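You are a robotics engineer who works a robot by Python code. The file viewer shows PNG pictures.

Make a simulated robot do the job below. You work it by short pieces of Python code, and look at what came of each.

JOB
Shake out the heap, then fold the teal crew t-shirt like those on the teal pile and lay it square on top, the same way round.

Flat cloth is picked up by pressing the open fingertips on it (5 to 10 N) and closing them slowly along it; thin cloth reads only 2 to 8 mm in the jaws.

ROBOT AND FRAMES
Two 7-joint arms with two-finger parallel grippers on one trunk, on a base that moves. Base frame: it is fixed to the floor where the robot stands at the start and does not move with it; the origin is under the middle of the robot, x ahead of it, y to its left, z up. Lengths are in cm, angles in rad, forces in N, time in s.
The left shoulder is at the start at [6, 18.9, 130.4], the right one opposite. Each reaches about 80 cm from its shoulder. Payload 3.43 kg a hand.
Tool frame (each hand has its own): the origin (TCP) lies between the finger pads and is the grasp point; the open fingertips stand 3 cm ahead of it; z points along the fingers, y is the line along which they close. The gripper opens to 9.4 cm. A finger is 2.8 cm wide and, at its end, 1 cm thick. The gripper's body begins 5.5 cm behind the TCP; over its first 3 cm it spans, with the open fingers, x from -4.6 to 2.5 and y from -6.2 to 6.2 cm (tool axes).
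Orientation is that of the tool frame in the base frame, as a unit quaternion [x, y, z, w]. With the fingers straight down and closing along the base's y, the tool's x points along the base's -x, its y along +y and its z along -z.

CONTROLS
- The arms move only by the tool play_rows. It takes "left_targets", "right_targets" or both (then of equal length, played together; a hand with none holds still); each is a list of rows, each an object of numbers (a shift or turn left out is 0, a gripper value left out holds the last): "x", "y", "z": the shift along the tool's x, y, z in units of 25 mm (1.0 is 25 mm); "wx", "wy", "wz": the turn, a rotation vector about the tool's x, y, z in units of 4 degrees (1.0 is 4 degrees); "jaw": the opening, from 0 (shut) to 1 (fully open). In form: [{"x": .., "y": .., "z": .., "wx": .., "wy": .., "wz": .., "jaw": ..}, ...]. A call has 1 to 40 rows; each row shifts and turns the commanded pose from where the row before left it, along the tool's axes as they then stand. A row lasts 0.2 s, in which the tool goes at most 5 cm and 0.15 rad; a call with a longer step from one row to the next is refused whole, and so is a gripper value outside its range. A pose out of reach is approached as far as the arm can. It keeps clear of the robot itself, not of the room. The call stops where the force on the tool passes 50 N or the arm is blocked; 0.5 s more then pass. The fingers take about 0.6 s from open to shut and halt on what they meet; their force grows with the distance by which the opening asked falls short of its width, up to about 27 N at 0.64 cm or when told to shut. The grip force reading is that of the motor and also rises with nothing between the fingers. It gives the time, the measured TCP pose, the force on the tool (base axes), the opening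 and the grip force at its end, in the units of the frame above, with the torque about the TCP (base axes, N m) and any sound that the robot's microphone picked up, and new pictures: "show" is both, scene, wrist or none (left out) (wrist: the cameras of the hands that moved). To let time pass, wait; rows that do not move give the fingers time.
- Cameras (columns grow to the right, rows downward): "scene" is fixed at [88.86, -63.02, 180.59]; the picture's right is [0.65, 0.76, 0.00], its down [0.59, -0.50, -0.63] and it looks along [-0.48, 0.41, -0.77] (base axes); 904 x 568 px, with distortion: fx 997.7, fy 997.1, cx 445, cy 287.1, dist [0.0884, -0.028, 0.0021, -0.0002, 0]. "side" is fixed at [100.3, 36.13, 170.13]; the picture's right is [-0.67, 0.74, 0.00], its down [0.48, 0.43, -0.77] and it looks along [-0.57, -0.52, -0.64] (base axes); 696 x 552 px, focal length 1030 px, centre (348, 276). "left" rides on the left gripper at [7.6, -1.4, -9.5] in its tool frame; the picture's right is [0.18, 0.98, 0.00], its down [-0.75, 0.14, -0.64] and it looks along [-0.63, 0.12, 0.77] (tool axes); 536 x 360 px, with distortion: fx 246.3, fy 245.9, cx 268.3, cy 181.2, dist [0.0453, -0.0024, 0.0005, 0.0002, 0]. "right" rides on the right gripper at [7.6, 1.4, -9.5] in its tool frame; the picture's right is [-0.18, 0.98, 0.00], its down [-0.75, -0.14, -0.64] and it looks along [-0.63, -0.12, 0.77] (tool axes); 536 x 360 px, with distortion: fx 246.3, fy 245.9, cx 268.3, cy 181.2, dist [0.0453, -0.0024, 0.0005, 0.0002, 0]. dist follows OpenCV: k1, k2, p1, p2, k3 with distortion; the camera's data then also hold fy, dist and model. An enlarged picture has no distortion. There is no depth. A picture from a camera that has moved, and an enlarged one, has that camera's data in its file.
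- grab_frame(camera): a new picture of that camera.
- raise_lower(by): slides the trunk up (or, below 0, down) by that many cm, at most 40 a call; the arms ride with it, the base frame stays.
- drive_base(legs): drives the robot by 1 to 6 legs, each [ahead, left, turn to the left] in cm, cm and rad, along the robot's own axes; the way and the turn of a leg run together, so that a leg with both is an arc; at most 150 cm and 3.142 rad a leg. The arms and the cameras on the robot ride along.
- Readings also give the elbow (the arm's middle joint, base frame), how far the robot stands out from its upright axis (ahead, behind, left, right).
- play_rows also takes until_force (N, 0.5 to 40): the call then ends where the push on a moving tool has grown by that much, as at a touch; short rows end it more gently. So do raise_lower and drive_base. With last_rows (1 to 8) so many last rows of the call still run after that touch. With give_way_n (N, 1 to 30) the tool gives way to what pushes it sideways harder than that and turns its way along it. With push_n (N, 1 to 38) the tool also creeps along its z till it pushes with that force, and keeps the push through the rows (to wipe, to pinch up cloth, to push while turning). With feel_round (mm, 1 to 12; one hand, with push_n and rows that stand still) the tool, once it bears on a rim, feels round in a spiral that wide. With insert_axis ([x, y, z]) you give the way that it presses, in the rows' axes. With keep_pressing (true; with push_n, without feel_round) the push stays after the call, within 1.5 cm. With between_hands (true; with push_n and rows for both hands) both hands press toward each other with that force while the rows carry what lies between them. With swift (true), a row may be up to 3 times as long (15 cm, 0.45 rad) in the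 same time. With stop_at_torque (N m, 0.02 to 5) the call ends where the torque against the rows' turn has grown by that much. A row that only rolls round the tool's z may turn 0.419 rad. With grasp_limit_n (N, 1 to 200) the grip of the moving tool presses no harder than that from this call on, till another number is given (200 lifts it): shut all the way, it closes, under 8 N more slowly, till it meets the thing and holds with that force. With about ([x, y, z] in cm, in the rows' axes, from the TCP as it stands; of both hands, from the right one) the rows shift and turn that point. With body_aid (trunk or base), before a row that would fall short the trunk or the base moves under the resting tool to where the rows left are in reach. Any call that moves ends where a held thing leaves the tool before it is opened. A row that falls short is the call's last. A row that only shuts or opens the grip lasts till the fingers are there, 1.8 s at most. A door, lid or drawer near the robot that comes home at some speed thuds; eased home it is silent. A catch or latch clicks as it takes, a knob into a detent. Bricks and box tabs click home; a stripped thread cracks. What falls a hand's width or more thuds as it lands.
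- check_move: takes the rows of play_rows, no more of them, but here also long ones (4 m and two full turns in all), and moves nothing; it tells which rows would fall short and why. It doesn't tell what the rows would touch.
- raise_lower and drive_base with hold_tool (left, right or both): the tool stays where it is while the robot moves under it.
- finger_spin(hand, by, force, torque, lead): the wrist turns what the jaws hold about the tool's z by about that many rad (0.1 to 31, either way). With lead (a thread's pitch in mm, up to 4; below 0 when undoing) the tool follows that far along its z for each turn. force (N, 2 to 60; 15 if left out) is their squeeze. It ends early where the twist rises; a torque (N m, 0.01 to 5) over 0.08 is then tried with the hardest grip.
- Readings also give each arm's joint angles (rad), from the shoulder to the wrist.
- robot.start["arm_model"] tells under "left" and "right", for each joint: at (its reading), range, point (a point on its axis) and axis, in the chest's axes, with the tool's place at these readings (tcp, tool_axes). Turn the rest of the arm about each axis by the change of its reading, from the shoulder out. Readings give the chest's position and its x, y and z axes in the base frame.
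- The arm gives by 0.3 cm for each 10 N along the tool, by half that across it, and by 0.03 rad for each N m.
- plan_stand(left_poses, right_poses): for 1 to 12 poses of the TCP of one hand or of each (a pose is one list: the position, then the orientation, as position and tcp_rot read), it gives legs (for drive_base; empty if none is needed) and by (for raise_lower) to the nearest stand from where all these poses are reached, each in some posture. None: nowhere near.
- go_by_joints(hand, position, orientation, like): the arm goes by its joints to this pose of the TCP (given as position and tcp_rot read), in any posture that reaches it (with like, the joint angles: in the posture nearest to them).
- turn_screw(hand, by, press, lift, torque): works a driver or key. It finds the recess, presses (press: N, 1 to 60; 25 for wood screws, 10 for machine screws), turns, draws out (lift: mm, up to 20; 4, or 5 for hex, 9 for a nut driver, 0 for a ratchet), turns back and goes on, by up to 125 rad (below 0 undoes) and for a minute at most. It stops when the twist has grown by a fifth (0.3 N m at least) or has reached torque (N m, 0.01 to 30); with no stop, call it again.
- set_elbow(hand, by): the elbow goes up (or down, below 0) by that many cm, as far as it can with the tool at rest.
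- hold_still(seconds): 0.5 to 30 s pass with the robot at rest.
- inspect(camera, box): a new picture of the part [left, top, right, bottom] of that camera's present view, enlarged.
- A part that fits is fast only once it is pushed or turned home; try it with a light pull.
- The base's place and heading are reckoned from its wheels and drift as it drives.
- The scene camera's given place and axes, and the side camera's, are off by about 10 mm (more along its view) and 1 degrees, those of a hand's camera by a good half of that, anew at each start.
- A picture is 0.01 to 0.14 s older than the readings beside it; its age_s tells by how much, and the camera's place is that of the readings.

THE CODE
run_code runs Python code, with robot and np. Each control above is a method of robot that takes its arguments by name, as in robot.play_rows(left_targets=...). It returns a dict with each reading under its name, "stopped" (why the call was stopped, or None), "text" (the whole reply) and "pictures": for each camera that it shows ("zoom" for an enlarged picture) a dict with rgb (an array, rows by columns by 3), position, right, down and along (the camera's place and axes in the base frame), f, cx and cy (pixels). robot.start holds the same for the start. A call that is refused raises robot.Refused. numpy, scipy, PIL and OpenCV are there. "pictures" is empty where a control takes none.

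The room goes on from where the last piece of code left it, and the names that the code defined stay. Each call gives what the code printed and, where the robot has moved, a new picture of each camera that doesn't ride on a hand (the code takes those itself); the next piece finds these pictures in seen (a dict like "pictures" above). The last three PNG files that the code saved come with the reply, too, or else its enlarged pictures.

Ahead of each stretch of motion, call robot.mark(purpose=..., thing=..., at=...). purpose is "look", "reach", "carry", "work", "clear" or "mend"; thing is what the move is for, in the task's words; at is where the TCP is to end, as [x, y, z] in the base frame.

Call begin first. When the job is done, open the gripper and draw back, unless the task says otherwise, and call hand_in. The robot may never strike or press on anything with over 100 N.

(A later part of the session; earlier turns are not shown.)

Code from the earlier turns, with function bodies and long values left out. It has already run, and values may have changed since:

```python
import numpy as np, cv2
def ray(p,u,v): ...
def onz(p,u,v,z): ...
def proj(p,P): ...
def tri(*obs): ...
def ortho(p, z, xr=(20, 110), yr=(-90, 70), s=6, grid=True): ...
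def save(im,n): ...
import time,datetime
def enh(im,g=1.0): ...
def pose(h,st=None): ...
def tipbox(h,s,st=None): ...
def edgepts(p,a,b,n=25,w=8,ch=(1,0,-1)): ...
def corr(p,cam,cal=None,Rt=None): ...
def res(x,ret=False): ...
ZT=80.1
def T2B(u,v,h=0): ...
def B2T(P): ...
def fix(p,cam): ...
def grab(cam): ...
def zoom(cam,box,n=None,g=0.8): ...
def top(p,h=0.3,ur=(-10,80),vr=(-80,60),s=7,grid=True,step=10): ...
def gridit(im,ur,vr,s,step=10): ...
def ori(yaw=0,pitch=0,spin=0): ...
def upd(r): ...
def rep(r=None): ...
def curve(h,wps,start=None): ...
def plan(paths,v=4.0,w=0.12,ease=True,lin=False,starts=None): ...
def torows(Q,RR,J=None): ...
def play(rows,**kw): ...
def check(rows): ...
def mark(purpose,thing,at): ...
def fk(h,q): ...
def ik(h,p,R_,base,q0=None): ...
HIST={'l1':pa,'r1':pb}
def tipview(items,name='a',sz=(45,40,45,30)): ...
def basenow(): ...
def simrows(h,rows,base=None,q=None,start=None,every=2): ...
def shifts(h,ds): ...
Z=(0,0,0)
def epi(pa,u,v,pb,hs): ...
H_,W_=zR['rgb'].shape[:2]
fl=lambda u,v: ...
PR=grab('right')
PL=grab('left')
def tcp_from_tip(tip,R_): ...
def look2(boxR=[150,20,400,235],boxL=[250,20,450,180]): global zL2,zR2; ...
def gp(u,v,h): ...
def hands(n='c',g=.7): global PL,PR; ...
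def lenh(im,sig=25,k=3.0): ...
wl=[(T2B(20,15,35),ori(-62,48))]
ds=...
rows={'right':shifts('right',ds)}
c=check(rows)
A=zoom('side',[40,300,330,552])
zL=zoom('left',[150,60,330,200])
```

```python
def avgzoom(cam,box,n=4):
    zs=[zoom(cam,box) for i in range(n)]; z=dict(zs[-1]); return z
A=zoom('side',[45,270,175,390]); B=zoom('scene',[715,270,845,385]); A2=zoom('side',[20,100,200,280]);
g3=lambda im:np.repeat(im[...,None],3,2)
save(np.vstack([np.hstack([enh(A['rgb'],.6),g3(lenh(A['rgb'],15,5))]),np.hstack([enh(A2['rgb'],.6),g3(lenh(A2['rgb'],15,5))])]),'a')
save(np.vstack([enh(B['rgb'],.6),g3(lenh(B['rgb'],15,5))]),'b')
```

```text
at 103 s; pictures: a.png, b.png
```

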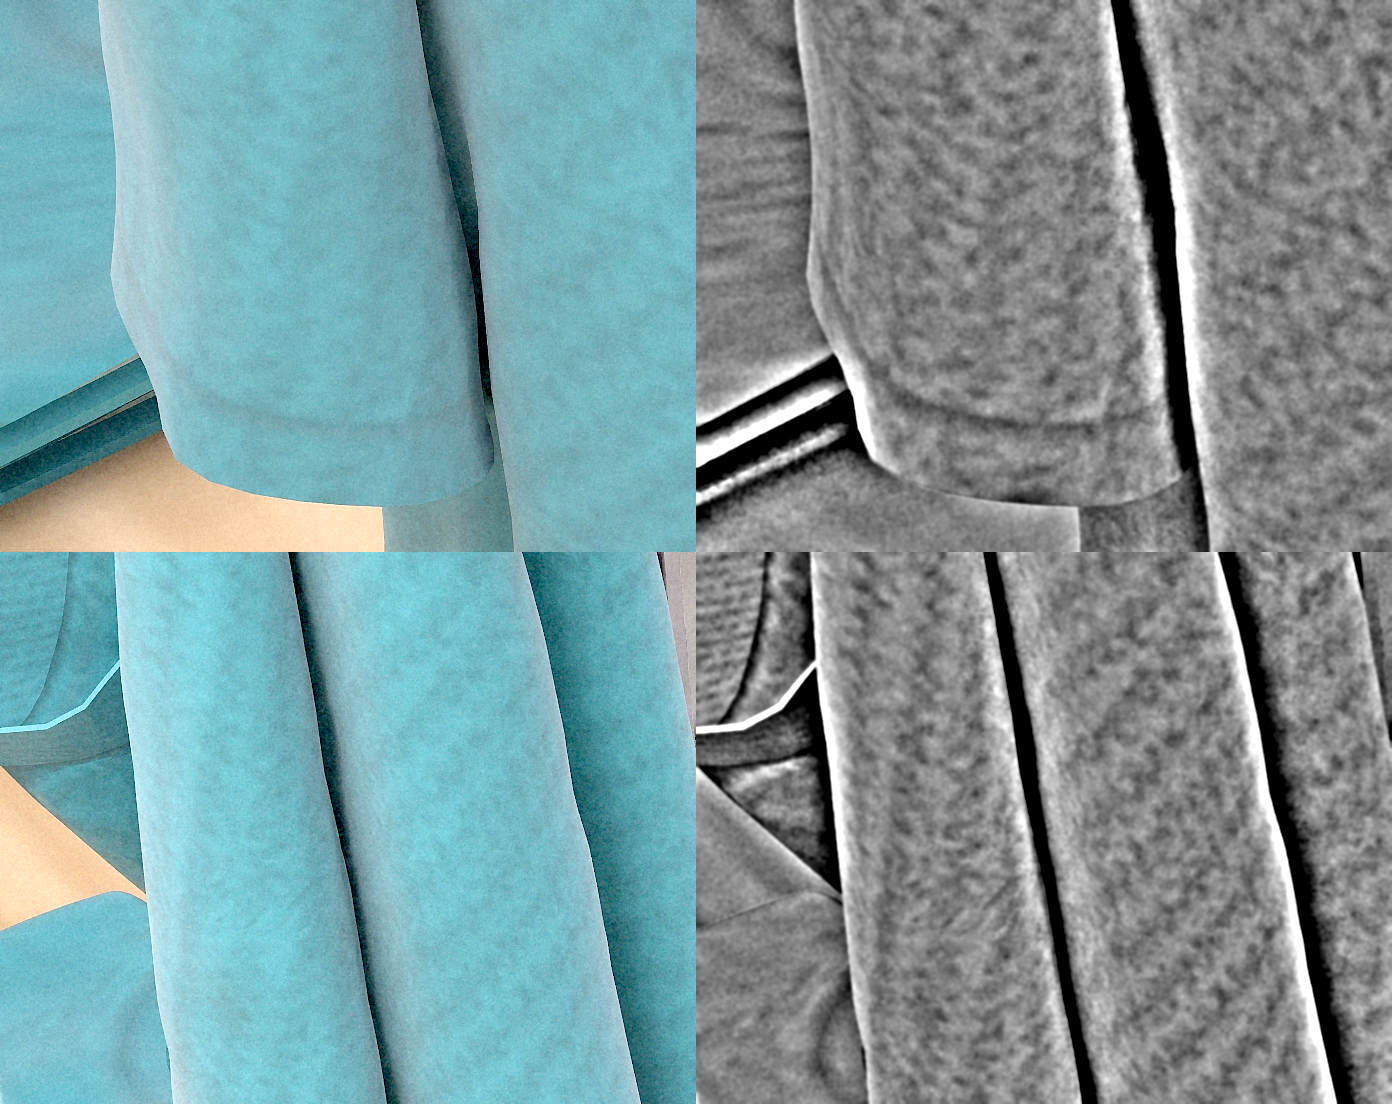

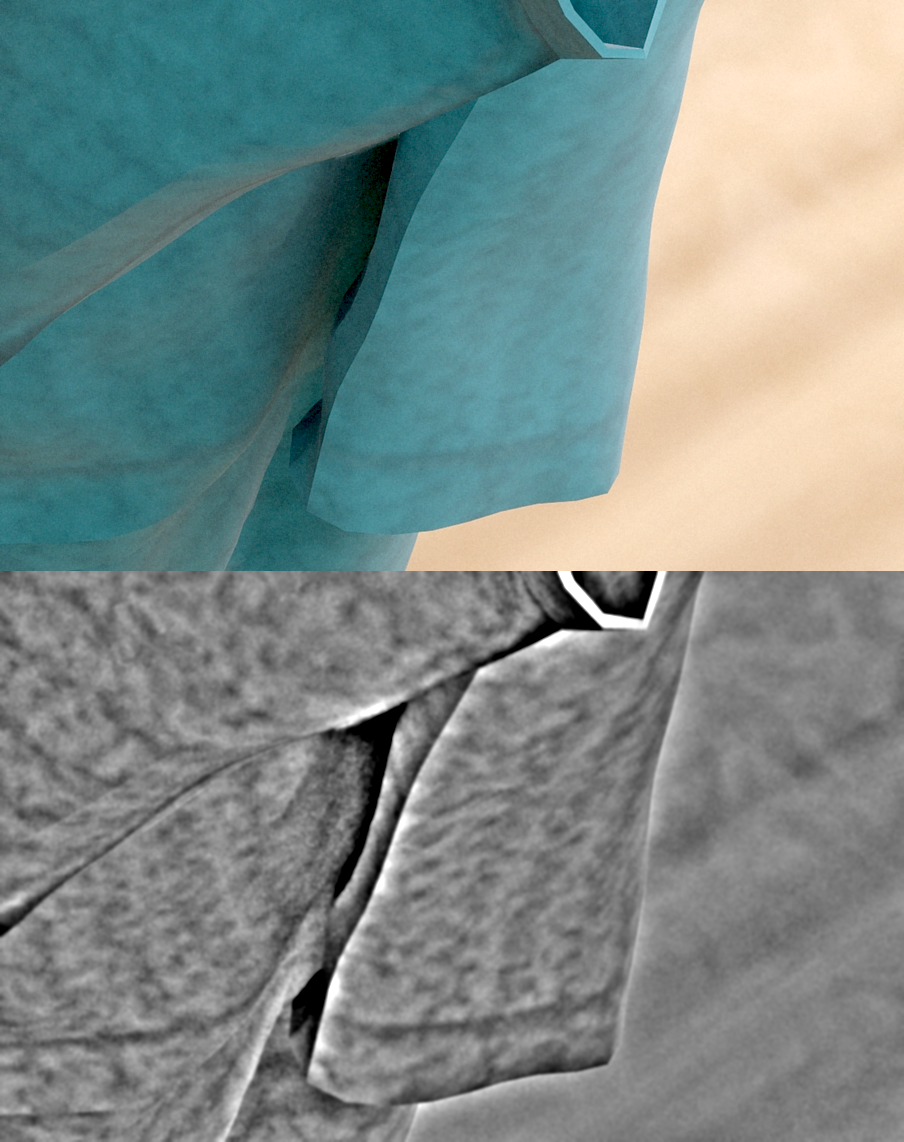

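```python
wr=[(T2B(26,-29,84),ori(-10,70,-75)),(T2B(26,-26,72),ori(-8,54,-75)),(T2B(29,14,32),ori(35,20,-110)),(T2B(31,19,9),ori(40,15,-110))]
wl=[(T2B(17,24,37),ori(-40,30)),(T2B(15,30,38),ori(-25,15)),(T2B(12,42,38),ori(-20,5)),(T2B(12,42,38),ori(-20,5))]
rows=plan({'right':wr,'left':wl},v=3.5,w=.13); c=check(rows); print(len(rows['right']),c); simrows('right',rows['right'],every=3)
```

```text
41 every row is in reach
0 [27. -8. 92.] [-0.3   0.03 -0.4   1.52 -0.09  0.64  1.82] 0.0
3 [ 26. -20.  90.] [ 0.14 -0.01 -0.41  1.57  0.34  0.74  1.27] 0.0
6 [ 26. -28.  87.] [ 0.34 -0.03 -0.39  1.68  0.41  0.7   1.01] 0.0
9 [ 26. -29.  82.] [ 0.29 -0.08 -0.35  1.83  0.2   0.61  1.09] 0.0
12 [ 26. -26.  72.] [ 0.19 -0.1  -0.28  2.    0.07  0.58  1.22] 0.0
15 [ 26. -22.  65.] [ 0.04 -0.1  -0.21  2.13 -0.07  0.48  1.43] 0.0
18 [ 26. -15.  59.] [-0.17 -0.04 -0.15  2.19 -0.32  0.43  1.82] 0.0
21 [27. -8. 53.] [-0.38  0.1  -0.08  2.14 -0.5   0.41  2.17] 0.0
24 [27.  0. 47.] [-0.54  0.3  -0.04  2.01 -0.51  0.4   2.33] 0.0
27 [28.  7. 41.] [-0.64  0.52 -0.02  1.84 -0.38  0.4   2.3 ] 0.0
30 [29. 13. 35.] [-0.68  0.76 -0.02  1.65 -0.16  0.39  2.14] 0.0
33 [29. 16. 27.] [-0.7   0.98 -0.02  1.47 -0.06  0.37  2.04] 0.0
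36 [30. 18. 19.] [-0.72  1.26 -0.03  1.23 -0.04  0.39  2.01] 0.0
39 [31. 19. 10.] [-0.72  1.6  -0.09  0.88 -0.01  0.49  1.96] 0.0
40 [31. 19.  9.] [-0.72  1.65 -0.1   0.82 -0.01  0.51  1.95] 0.0
at 103 s; pictures: scene, side
```

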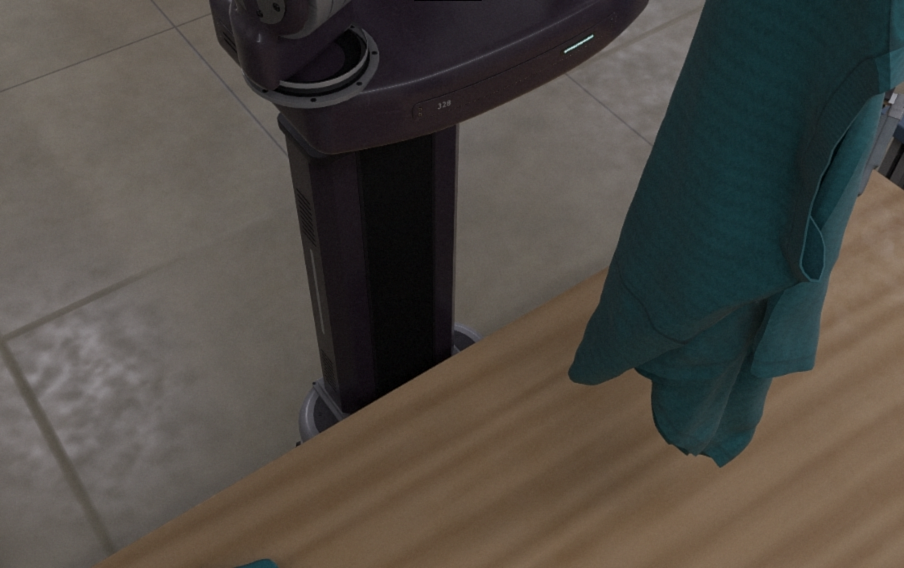

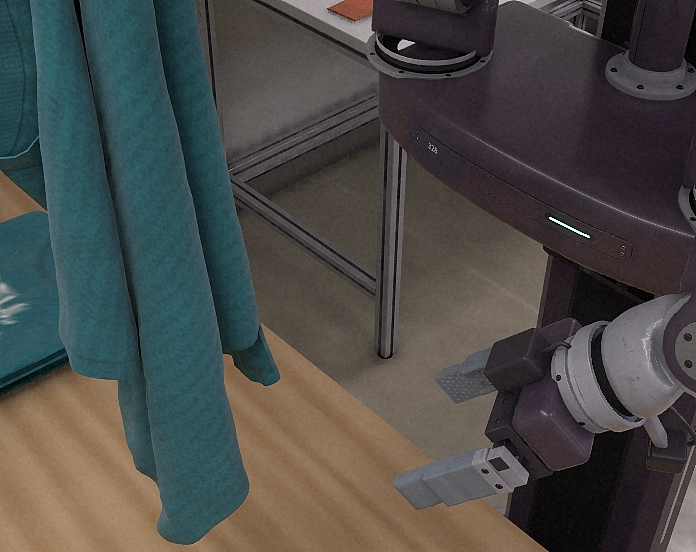

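```python
wr=[(T2B(27,-26,84),ori(-6,70,-80)),(T2B(27,-24,73),ori(-6,55,-80)),(T2B(31,14,33),ori(35,22,-115))]
wl=[(T2B(17,22,37),ori(-55,30)),(T2B(15,27,37),ori(-55,18)),(T2B(11,32,36),ori(-60,8))]
rows=plan({'right':wr,'left':wl},v=3.5,w=.13); c=check(rows); print(len(rows['right']),c)
if 'every row' in c:
    mark('work','shake out the heap (lay it out)',wr[-1][0])
    r=play(rows); rep(r); hands()
```

```text
30 every row is in reach
stopped: None | sound: []
left T [10.9 32.1 35.9] z [ 0.06 -0.13 -0.99] y [0.91 0.42 0.  ] F [0.0, 0.0, 0.3] w 9.4 g 0.0 q [0.634, -0.028, 0.574, 2.058, 0.267, 0.564, -1.904]
right T [31.1 13.9 33.1] z [ 0.33  0.19 -0.93] y [0.94 0.06 0.34] F [-0.1, -0.4, -0.3] w 0.7 g 20.4 q [-0.658, 0.791, 0.098, 1.463, -0.054, 0.403, 2.094]
t 110.0 base [18.02, -2.41, -0.088] chest [18.38, -2.29, 130.26]
at 111 s; pictures: scene, side, c.png
```

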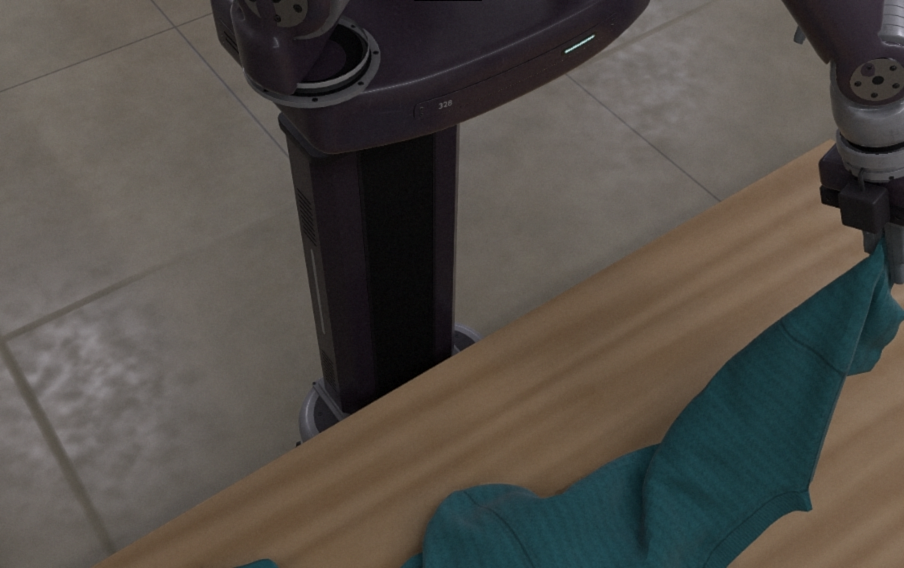

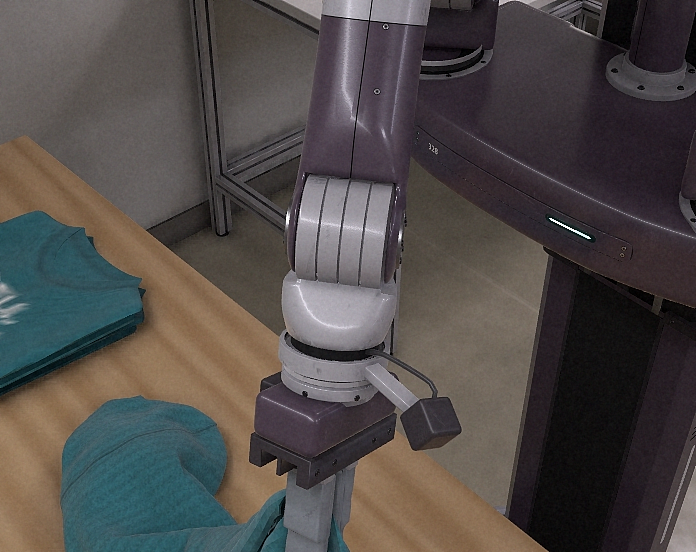

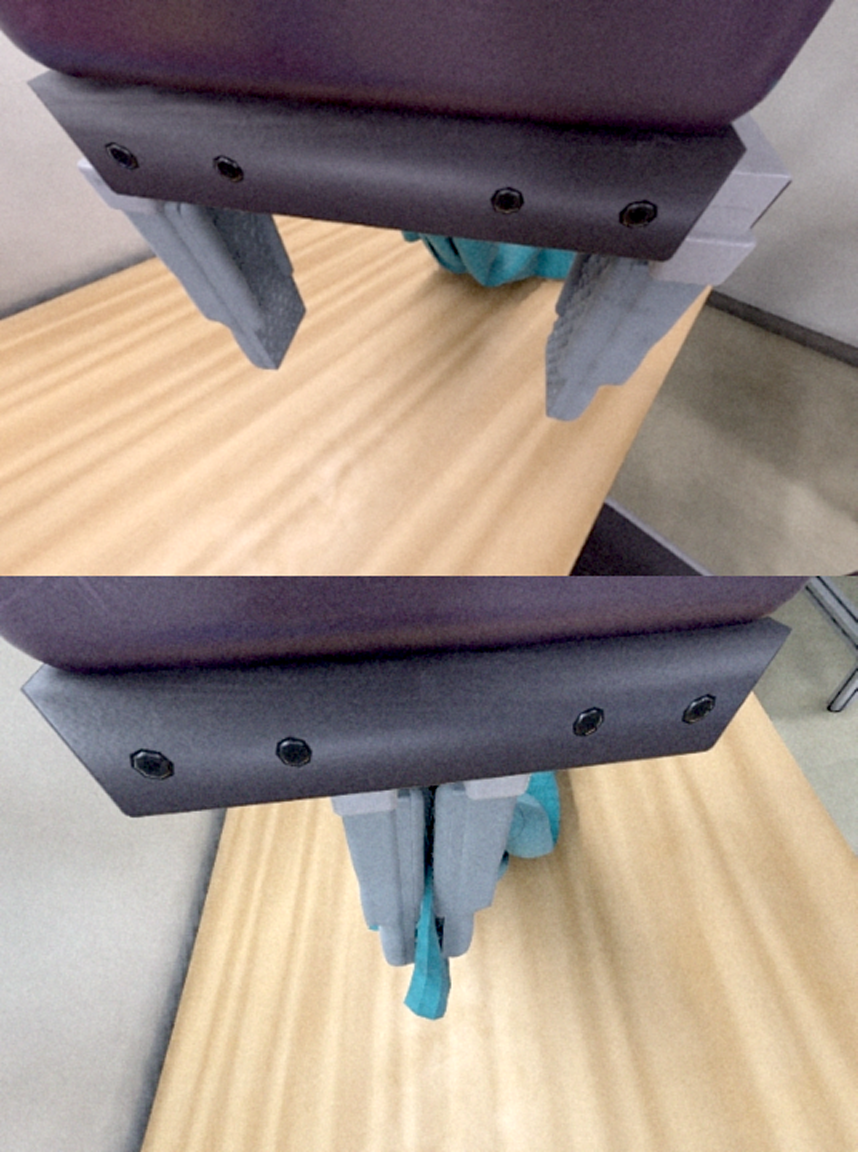

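```python
wr=[(T2B(31,22,20),ori(42,30,-125)),(T2B(29,26,5.5),ori(45,36,-130))]
rows=plan({'right':wr},v=3,w=.13); c=check(rows); print(len(rows['right']),c); simrows('right',rows['right'],every=3)
if 'every row' in c:
    mark('work','shake out the heap (lay it out)',wr[-1][0])
    r=play(rows); rep(r); hands()
```

```text
12 every row is in reach
0 [31. 15. 32.] [-0.66  0.82  0.1   1.45 -0.04  0.38  2.1 ] 0.0
3 [31. 19. 25.] [-0.72  1.02  0.12  1.3  -0.06  0.23  2.21] 0.0
6 [31. 23. 17.] [-0.77  1.25  0.14  1.1  -0.14  0.1   2.37] 0.0
9 [30. 25.  9.] [-0.82  1.49  0.29  0.7  -0.35  0.07  2.64] 0.0
11 [29. 26.  6.] [-0.83  1.64  0.26  0.54 -0.38  0.08  2.69] 0.0
stopped: None | sound: []
left T [10.9 32.1 36. ] z [ 0.06 -0.13 -0.99] y [0.91 0.42 0.  ] F [0.1, 0.0, 0.3] w 9.4 g 0.2 q [0.632, -0.028, 0.574, 2.059, 0.267, 0.564, -1.902]
right T [28.8 25.9  5.5] z [ 0.45  0.37 -0.81] y [ 0.89 -0.09  0.45] F [-0.1, -0.2, 0.7] w 0.7 g 19.7 q [-0.84, 1.632, 0.281, 0.525, -0.363, 0.087, 2.672]
t 113.3 base [18.02, -2.41, -0.088] chest [18.37, -2.24, 130.26]
at 113 s; pictures: scene, side, c.png
```

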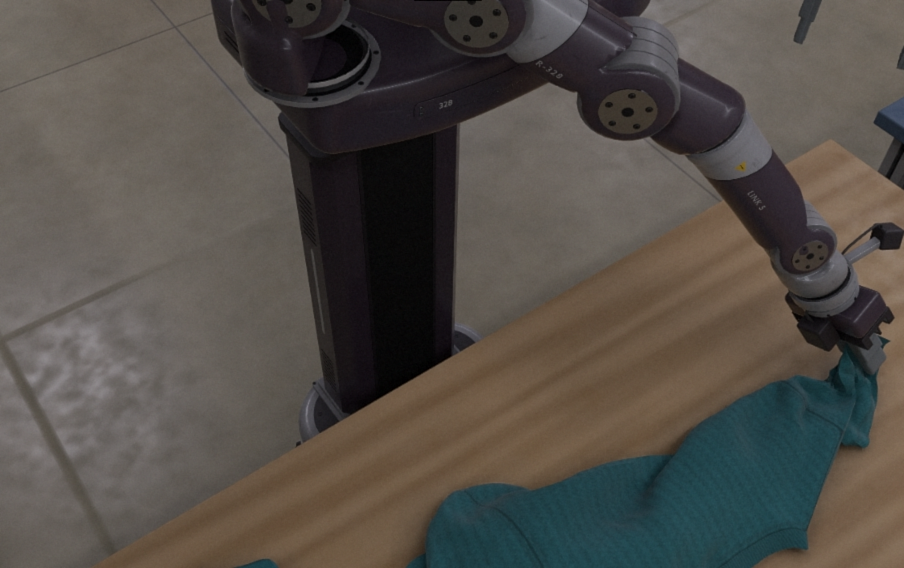

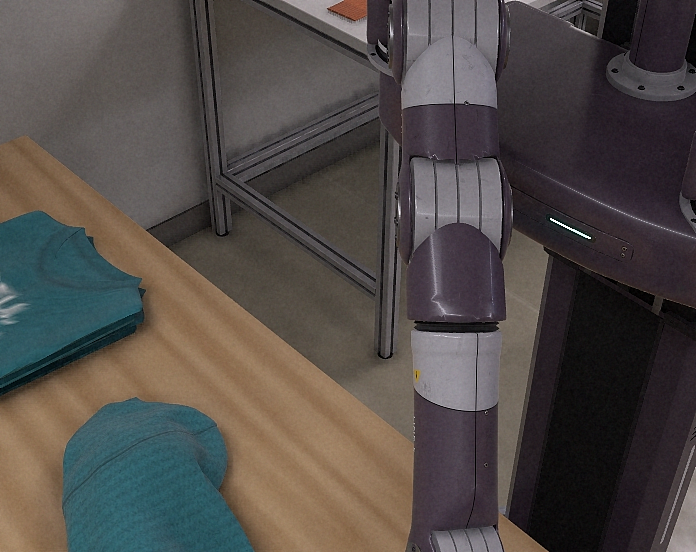

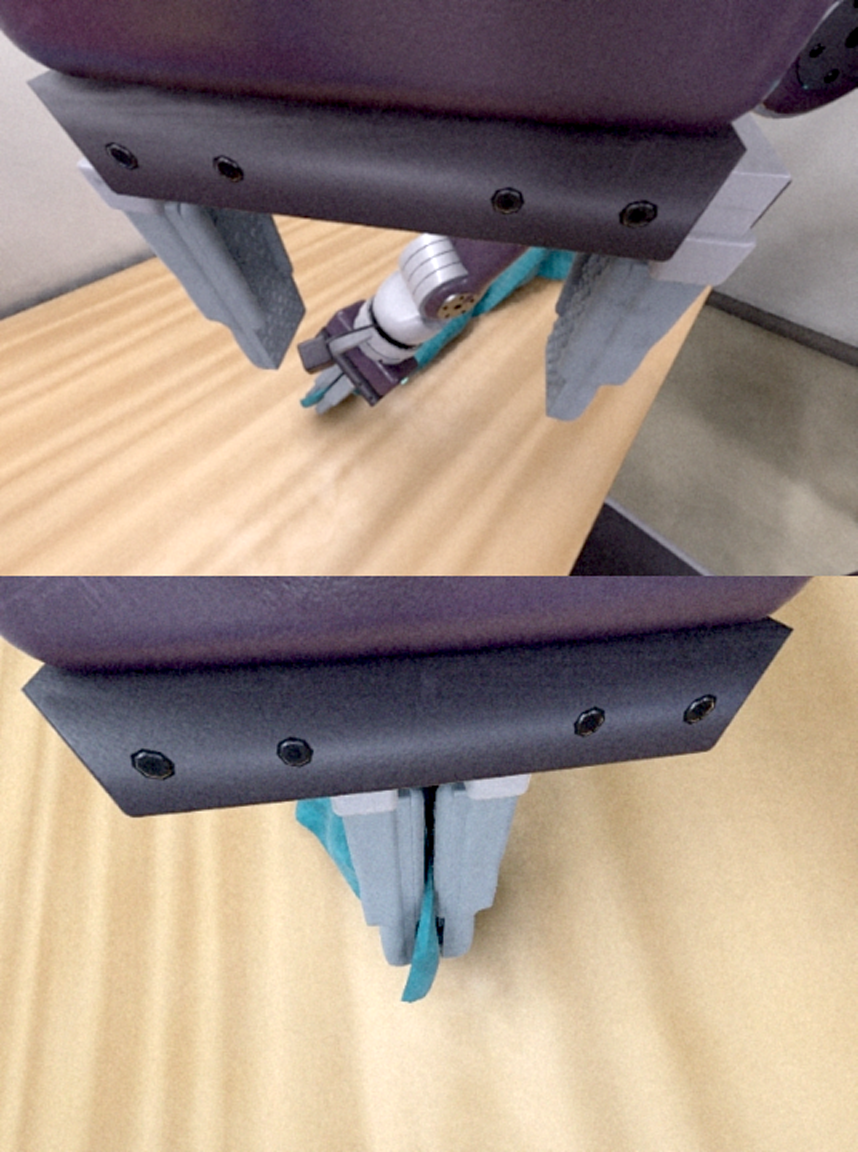

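```python
pR,RR=pose('right')
mark('clear','teal crew t-shirt (sleeve)',pR+[0,0,10])
r=play({'right':[{'jaw':.25},{'jaw':.45}]})
wr=[(pR-8*RR.apply([0,0,1])+[0,0,2],RR,.6),(T2B(27,-5,27),ori(20,12,-95),1.0),(T2B(30,-20,26),ori(-75,0),1.0)]
wl=[(T2B(11,32,36),None),(T2B(18,28,33),ori(-65,5)),(T2B(29,18,26),ori(-80,0))]
rows=plan({'right':wr,'left':wl},v=4,w=.13); c=check(rows); print(len(rows['right']),c)
if 'every row' in c:
    mark('reach','teal crew t-shirt (shoulders)',wr[-1][0])
    r=play(rows); rep(r); hands()
    S=grab('side');SC=grab('scene')
    save(np.vstack([np.hstack([enh(top(p,2,(5,60),(-45,40),8,step=5),.7) for p in pp]) for pp in((PL,PR),(SC,S))]),'a')
```

```text
16 every row is in reach
stopped: None | sound: []
left T [28.9 17.8 26. ] z [-0.  0. -1.] y [ 1.    0.08 -0.  ] F [0.0, 0.0, 0.3] w 9.4 g 0.0 q [-0.009, 0.581, 0.534, 1.468, -0.007, 0.559, -1.388]
right T [ 30.1 -20.   25.9] z [ 0.  0. -1.] y [0.98 0.18 0.  ] F [-0.2, 0.0, 0.0] w 9.36 g 0.1 q [0.01, 0.417, 0.951, 1.07, 0.007, 0.698, 1.288]
t 118.4 base [18.02, -2.41, -0.088] chest [18.46, -2.48, 130.66]
at 118 s; pictures: scene, side, c.png, a.png
```

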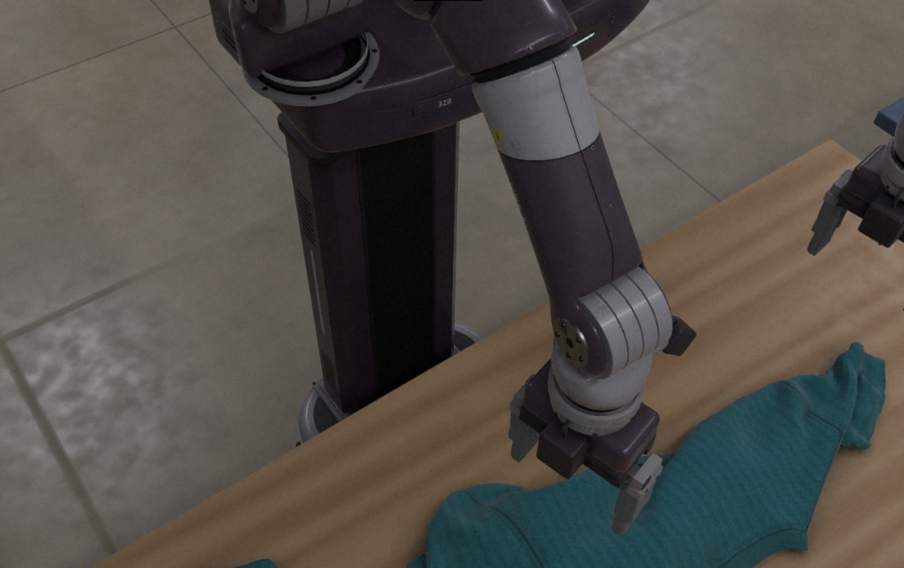

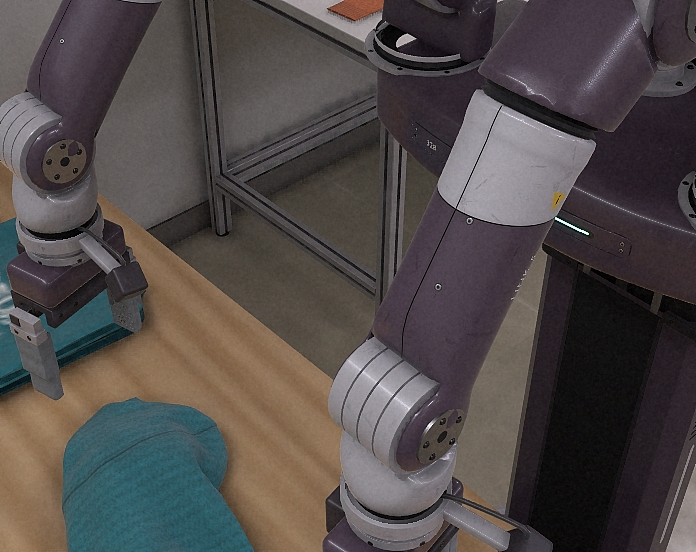

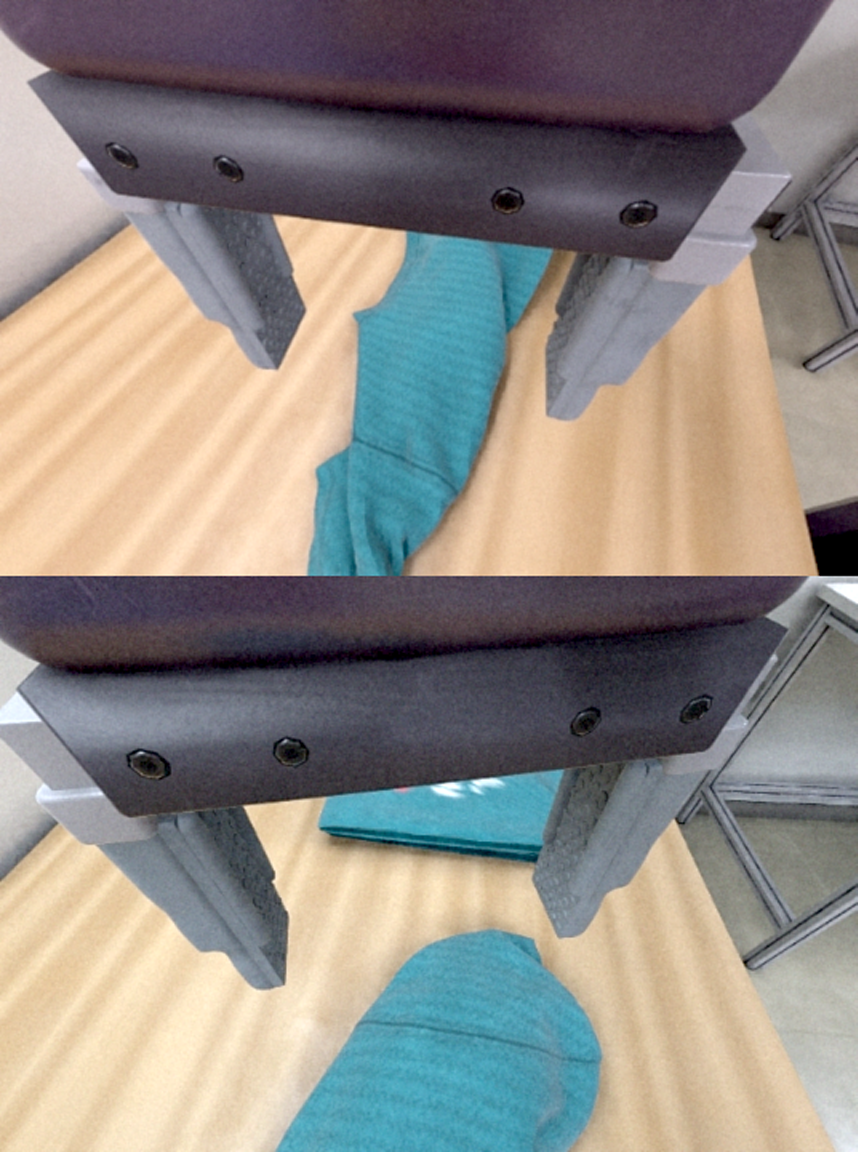

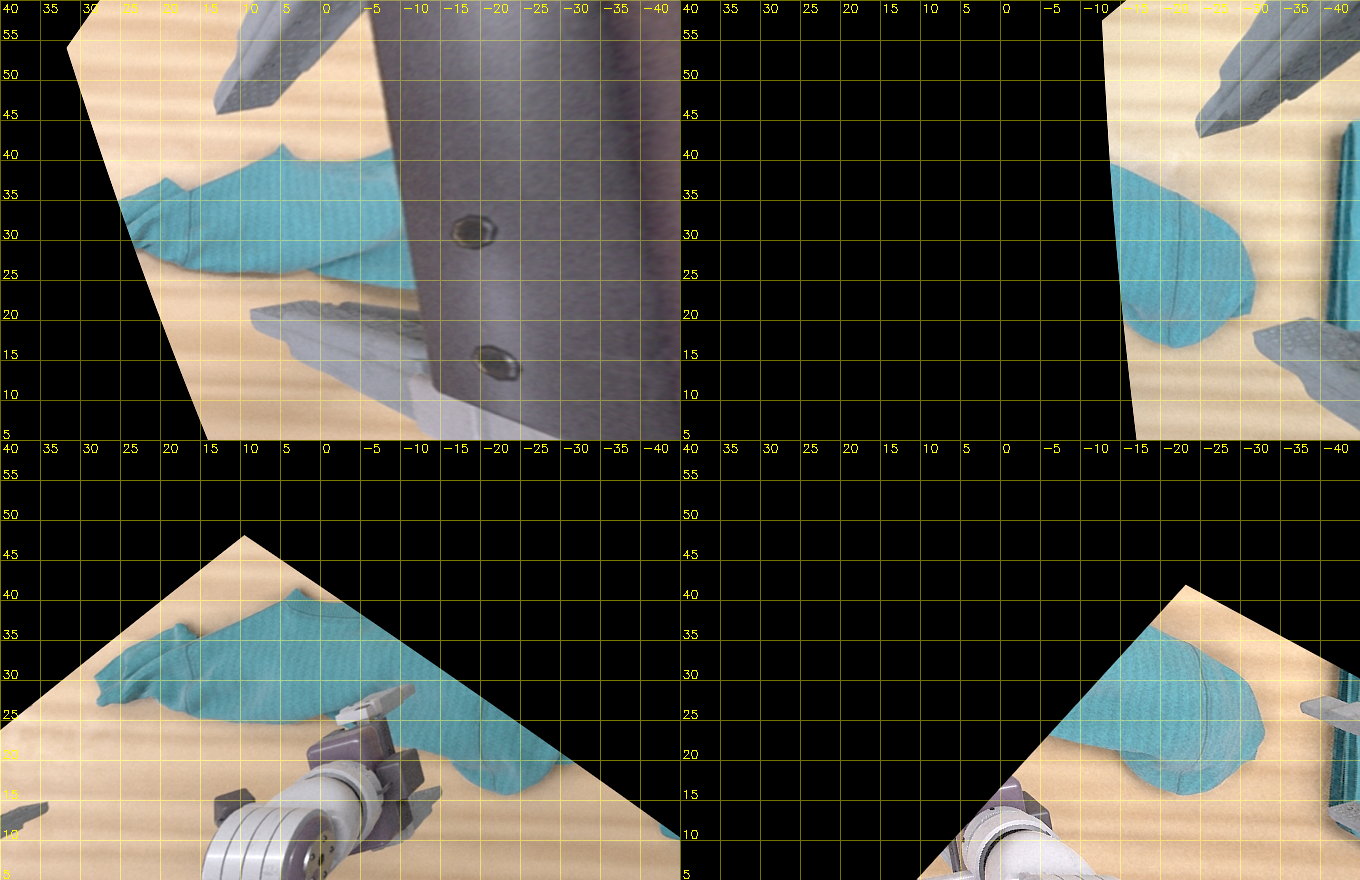

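```python
zL=zoom('left',[230,10,400,190]); zR=zoom('right',[230,0,400,150]); A=zoom('scene',[760,330,904,560]); B=zoom('side',[40,380,250,552])
up2=lambda z,g=.6: cv2.resize(enh(z['rgb'][::-1,::-1],g),None,fx=2,fy=2,interpolation=cv2.INTER_CUBIC)
save(np.vstack([up2(zL),up2(zR)]),'a'); save(enh(A['rgb'],.6),'b'); save(enh(B['rgb'],.6),'c')
```

```text
at 118 s; pictures: a.png, b.png, c.png
```

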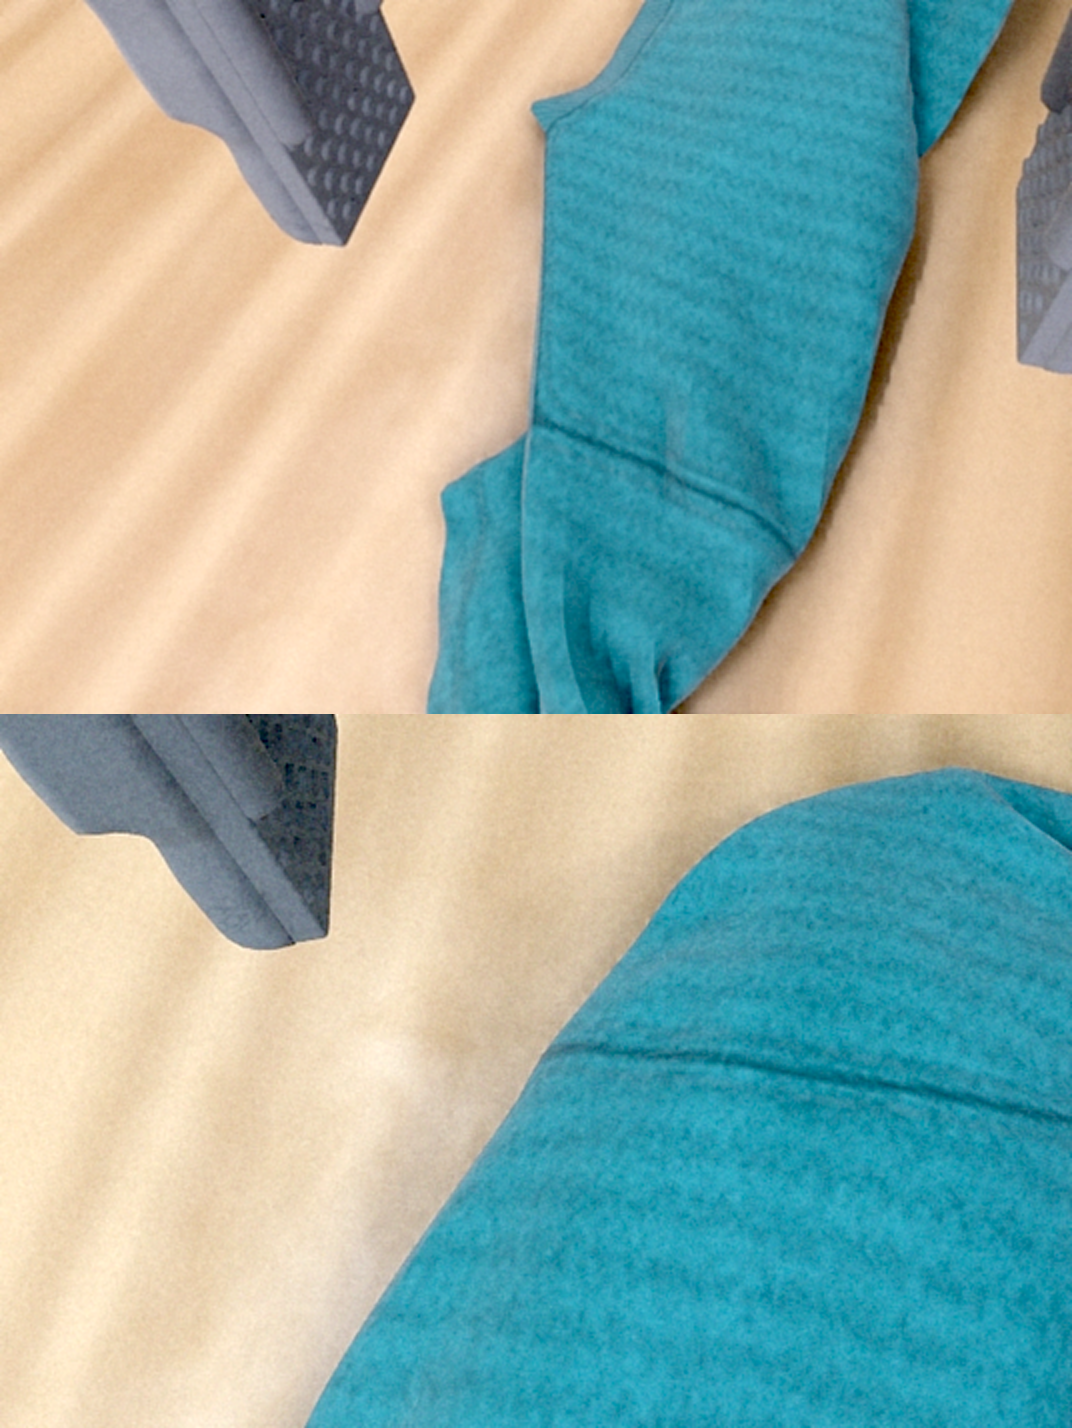

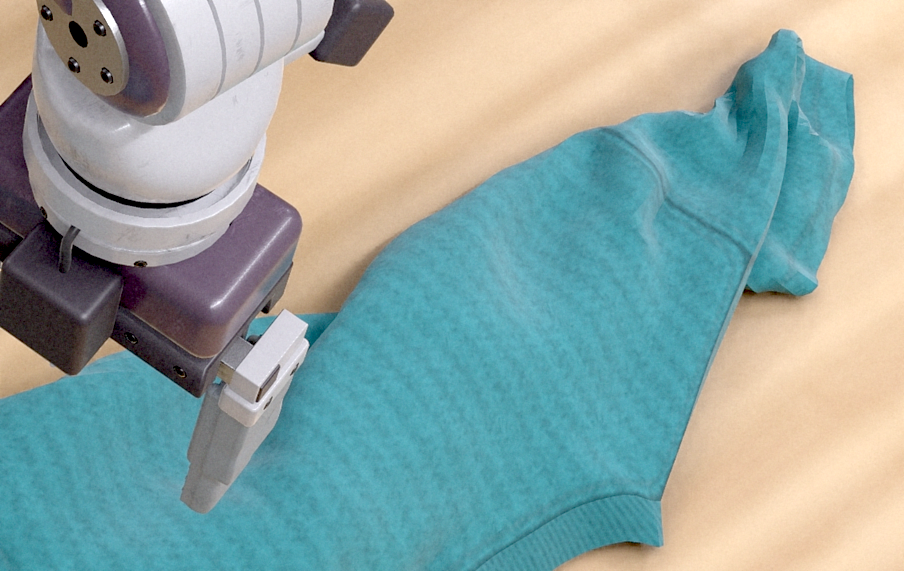

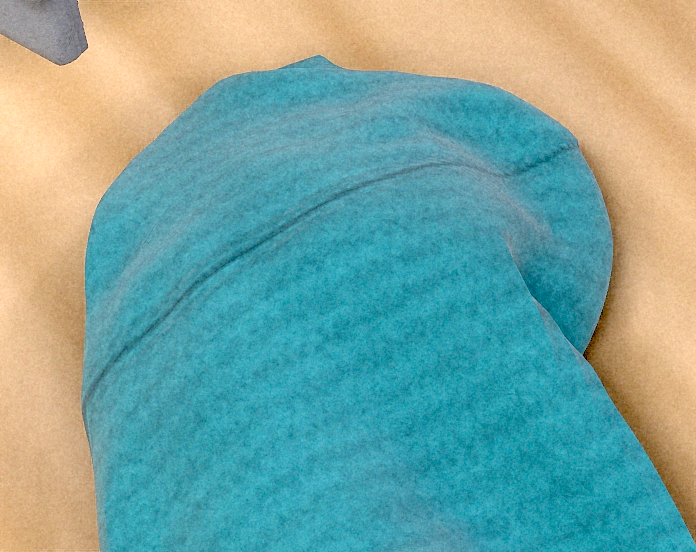

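```python
for nm,a,b in(('Ltip',(535,422),(750,255)),('Lneck',(532,103),(662,546)),('Lneck2',(547,133),(661,500)),('seam',(680,480),(665,200)),('cuffc',(443,490),(815,291))):
    X,e=tri((zL,*fl(*a)),(A,*b)); print(nm,B2T(X).round(1),e)
for nm,a,b in(('Rtip',(545,1055-714),(85,400)),('seam',(800,1070-714),(215,270)),('top',(955,769-714),(320,58))):
    X,e=tri((zR,*fl(*a)),(B,*b)); print(nm,B2T(X).round(1),e)
for h in(1,2,3,4,5,6): print(h,B2T(onz(zR,*fl(545,341),ZT+h)).round(1),B2T(onz(B,85,400,ZT+h)).round(1))
```

```text
Ltip [35.2 16.3  3.1] [0.66, 0.66]
Lneck [42.   3.9  1. ] [0.59, 0.59]
Lneck2 [40.6  5.2  1.3] [0.58, 0.58]
seam [30.5 16.2  1.7] [0.43, 0.43]
cuffc [37.6 18.8  1. ] [0.66, 0.66]
Rtip [ 35.2 -21.1   5.5] [0.04, 0.04]
seam [ 29.6 -21.1   7.2] [0.6, 0.6]
top [ 25.  -25.1  11.2] [1.62, 1.62]
1 [ 36.1 -22.4   1. ] [ 34.  -24.7   1. ]
2 [ 35.9 -22.1   2. ] [ 34.3 -23.9   2. ]
3 [ 35.7 -21.8   3. ] [ 34.6 -23.1   3. ]
4 [ 35.5 -21.5   4. ] [ 34.8 -22.4   4. ]
5 [ 35.3 -21.3   5. ] [ 35.1 -21.6   5. ]
6 [ 35.1 -21.    6. ] [ 35.4 -20.8   6. ]
at 118 s; pictures: none, as the robot has not moved
```

```python
HIST['zR_sh']=zR; HIST['zL_sh']=zL
mark('reach','teal crew t-shirt (shoulders)',T2B(36,-20,6))
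r=upd(robot.drive_base(legs=[[9,0,0]])); rep(r)
wr=[(T2B(37.5,-19.5,14),ori(-120,0),.85)]; wl=[(T2B(37,15,11),ori(-66,0),.85)]
rows=plan({'right':wr,'left':wl},v=4,w=.13); c=check(rows); print(len(rows['right']),c)
if 'every row' in c and not r['stopped']:
    r=play(rows); rep(r)
    zL=zoom('left',[130,10,410,220]); zR=zoom('right',[130,0,410,210])
    save(np.vstack([up2(zL),up2(zR)]),'a')
```

```text
stopped: None | sound: []
left T [38.2 17.9 26. ] z [-0.  0. -1.] y [ 1.    0.08 -0.  ] F [-0.1, 0.2, 0.6] w 9.4 g 0.0 q [-0.009, 0.578, 0.536, 1.471, -0.007, 0.557, -1.388]
right T [ 39.4 -20.   25.9] z [-0.  0. -1.] y [ 0.98  0.18 -0.  ] F [-0.2, -0.2, -0.1] w 9.36 g 0.1 q [0.009, 0.419, 0.949, 1.07, 0.005, 0.705, 1.292]
t 120.2 base [27.72, -3.56, -0.083] chest [27.79, -3.37, 130.65]
8 every row is in reach
stopped: None | sound: []
left T [37.  15.1 11. ] z [-0.01 -0.   -1.  ] y [ 0.95  0.32 -0.01] F [-0.1, 0.0, 0.1] w 8.07 g 0.1 q [-0.073, 0.96, 0.611, 1.253, 0.005, 0.321, -1.089]
right T [ 37.5 -19.5  14. ] z [ 0.    0.01 -1.  ] y [ 0.82 -0.58 -0.  ] F [-0.2, 0.1, -0.2] w 7.92 g 0.0 q [0.0, 0.7, 1.011, 0.956, 0.012, 0.471, 2.086]
t 122.9 base [27.7, -3.55, -0.083] chest [27.74, -3.37, 130.67]
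at 123 s; pictures: scene, side, a.png
```

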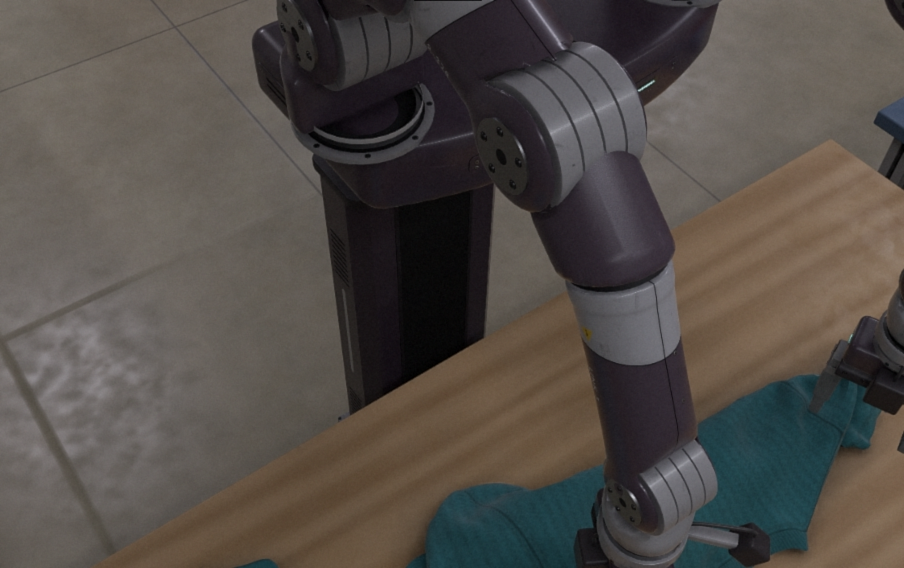

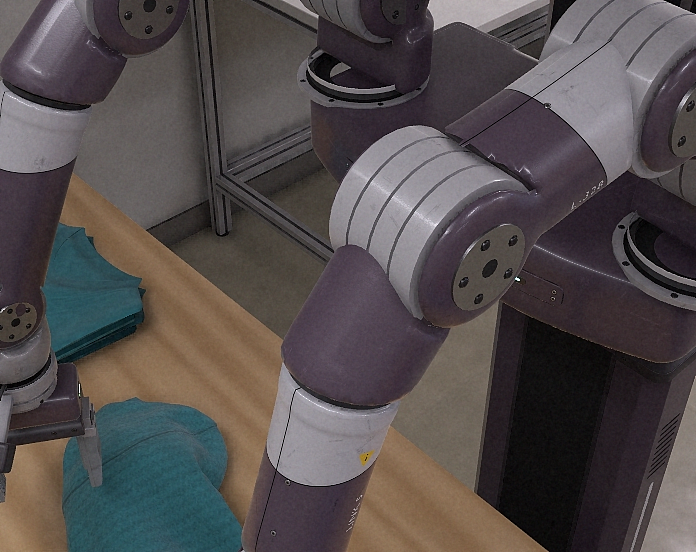

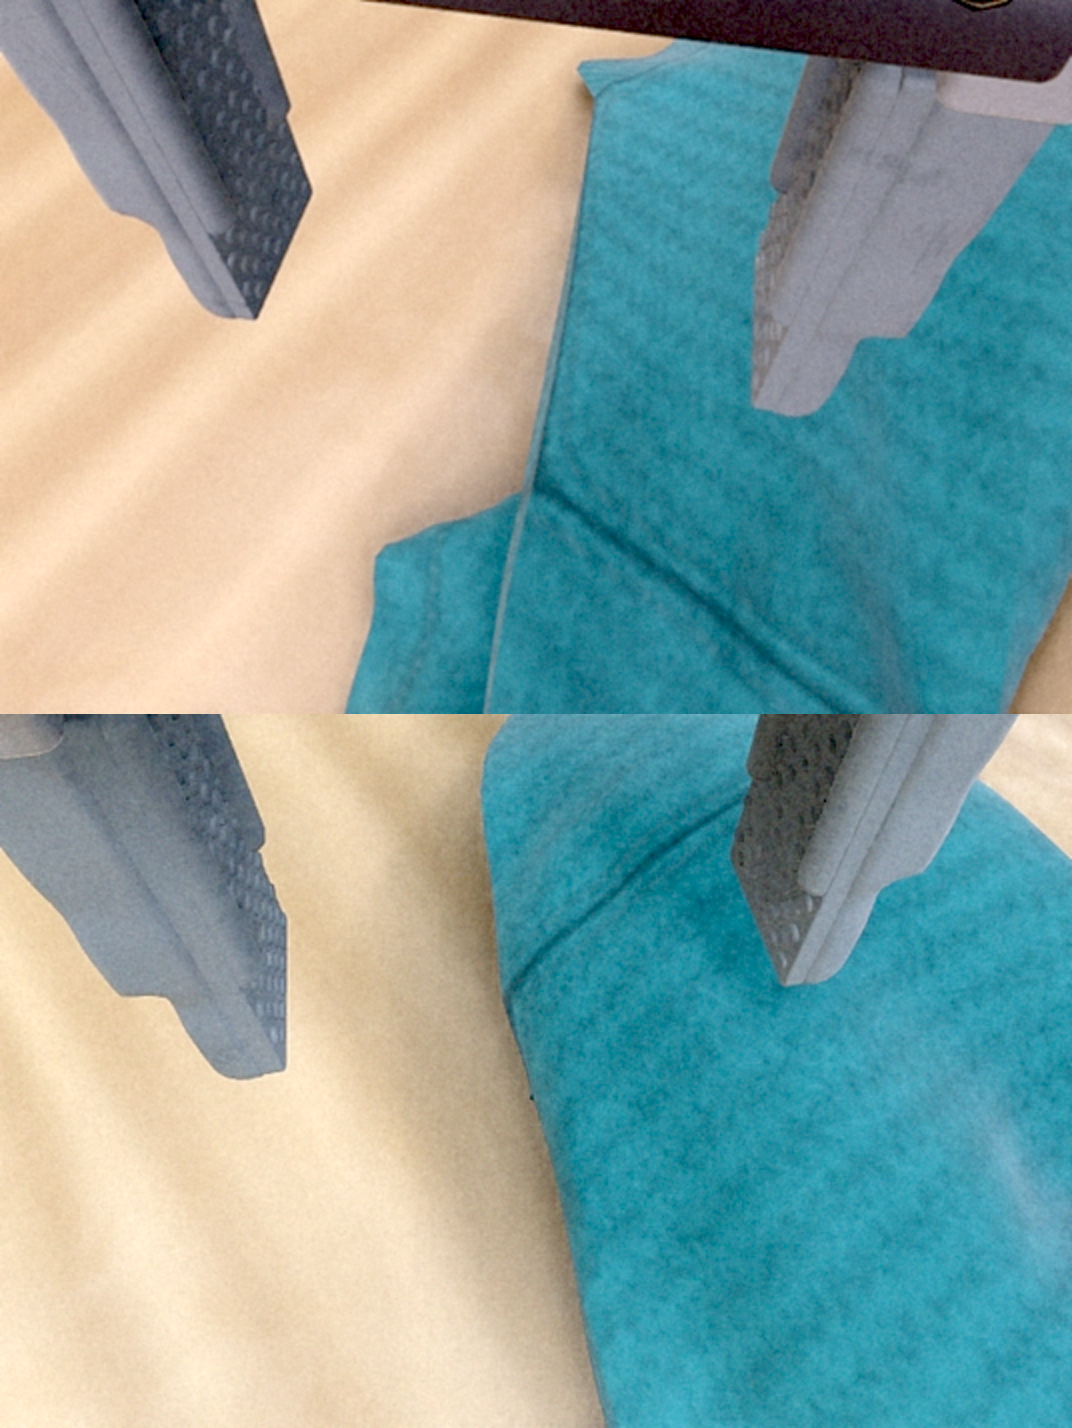

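```python
for nm,a,b in(('Ltip',(535,422),(535,485)),('Lneck',(532,103),(580,68)),('cuffc',(443,490),(380,548))):
    X,e=tri((HIST['zL_sh'],*fl(*a)),(zL,*fl(*b))); print(nm,B2T(X).round(1),e)
for nm,a,b in(('Rtip',(545,341),(510,995-714)),):
    X,e=tri((HIST['zR_sh'],*fl(*a)),(zR,*fl(*b))); print(nm,B2T(X).round(1),e)
    X,e=tri((B,85,400),(zR,*fl(*b))); print(nm,B2T(X).round(1),e)
# seam profile of the right shoulder: intersect the seam's rays with the earlier picture's seam line
old=np.array([(545,341),(570,335),(680,342),(800,357),(920,372),(1070,402)])
for uv in((530,258),(580,208),(640,157),(700,105),(745,72)):
    o,d=ray(zR,*fl(*uv)); best=None
    for t in np.arange(10,30,.05):
        q=proj(HIST['zR_sh'],o+d*t); q=np.array([(W_-1-q[0])*2,(H_-1-q[1])*2]); e=abs(np.interp(q[0],old[:,0],old[:,1])-q[1])
        if best is None or e<best[0]: best=(e,B2T(o+d*t).round(1))
    print(uv,best)
print([B2T(onz(zR,*fl(532,1098-714),ZT+h)).round(1) for h in(0.5,2,4)])
```

```text
Ltip [36.4 16.2  1. ] [0.08, 0.08]
Lneck [43.7  2.6 -1.5] [0.02, 0.02]
cuffc [38.4 19.1  0.6] [0.09, 0.09]
Rtip [ 35.9 -22.2   2.3] [0.16, 0.16]
Rtip [ 35.8 -21.6   4.6] [0.78, 0.78]
(530, 258) (np.float64(0.043911946918797184), array([ 37. , -20.2,   7.8]))
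(580, 208) (np.float64(0.05251141835725548), array([ 35.9, -20. ,   8.9]))
(640, 157) (np.float64(0.0934977988701462), array([ 33.3, -20.7,   7.6]))
(700, 105) (np.float64(0.05209996808662254), array([ 31.7, -20.5,   8.5]))
(745, 72) (np.float64(0.030820261437440877), array([ 30.4, -20.3,   8.7]))
[array([ 36.8, -20.3,   0.5]), array([ 37.2, -19.9,   2. ]), array([ 37.7, -19.3,   4. ])]
at 123 s; pictures: none, as the robot has not moved
```

```python
B2=zoom('side',[20,430,150,540]); im=enh(B2['rgb'],.6).copy()
for s in(1,-1):
    uv=proj(B2,tipbox('right',s)); print(uv.round(0).tolist()); cv2.polylines(im,[uv.round().astype(np.int32)],True,(255,0,0),1)
save(im,'a')
A2=zoom('scene',[780,370,904,470]); im=enh(A2['rgb'],.6).copy()
for s in(1,-1):
    uv=proj(A2,tipbox('left',s)); print(uv.round(0).tolist()); cv2.polylines(im,[uv.round().astype(np.int32)],True,(255,0,0),1)
save(im,'b')
```

```text
[[-83.0, 290.0], [-87.0, 408.0], [-143.0, 418.0], [-137.0, 299.0]]
[[344.0, 219.0], [349.0, 334.0], [403.0, 325.0], [398.0, 211.0]]
[[899.0, 490.0], [941.0, 375.0], [996.0, 400.0], [955.0, 516.0]]
[[464.0, 291.0], [511.0, 181.0], [459.0, 158.0], [412.0, 267.0]]
at 123 s; pictures: a.png, b.png
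```

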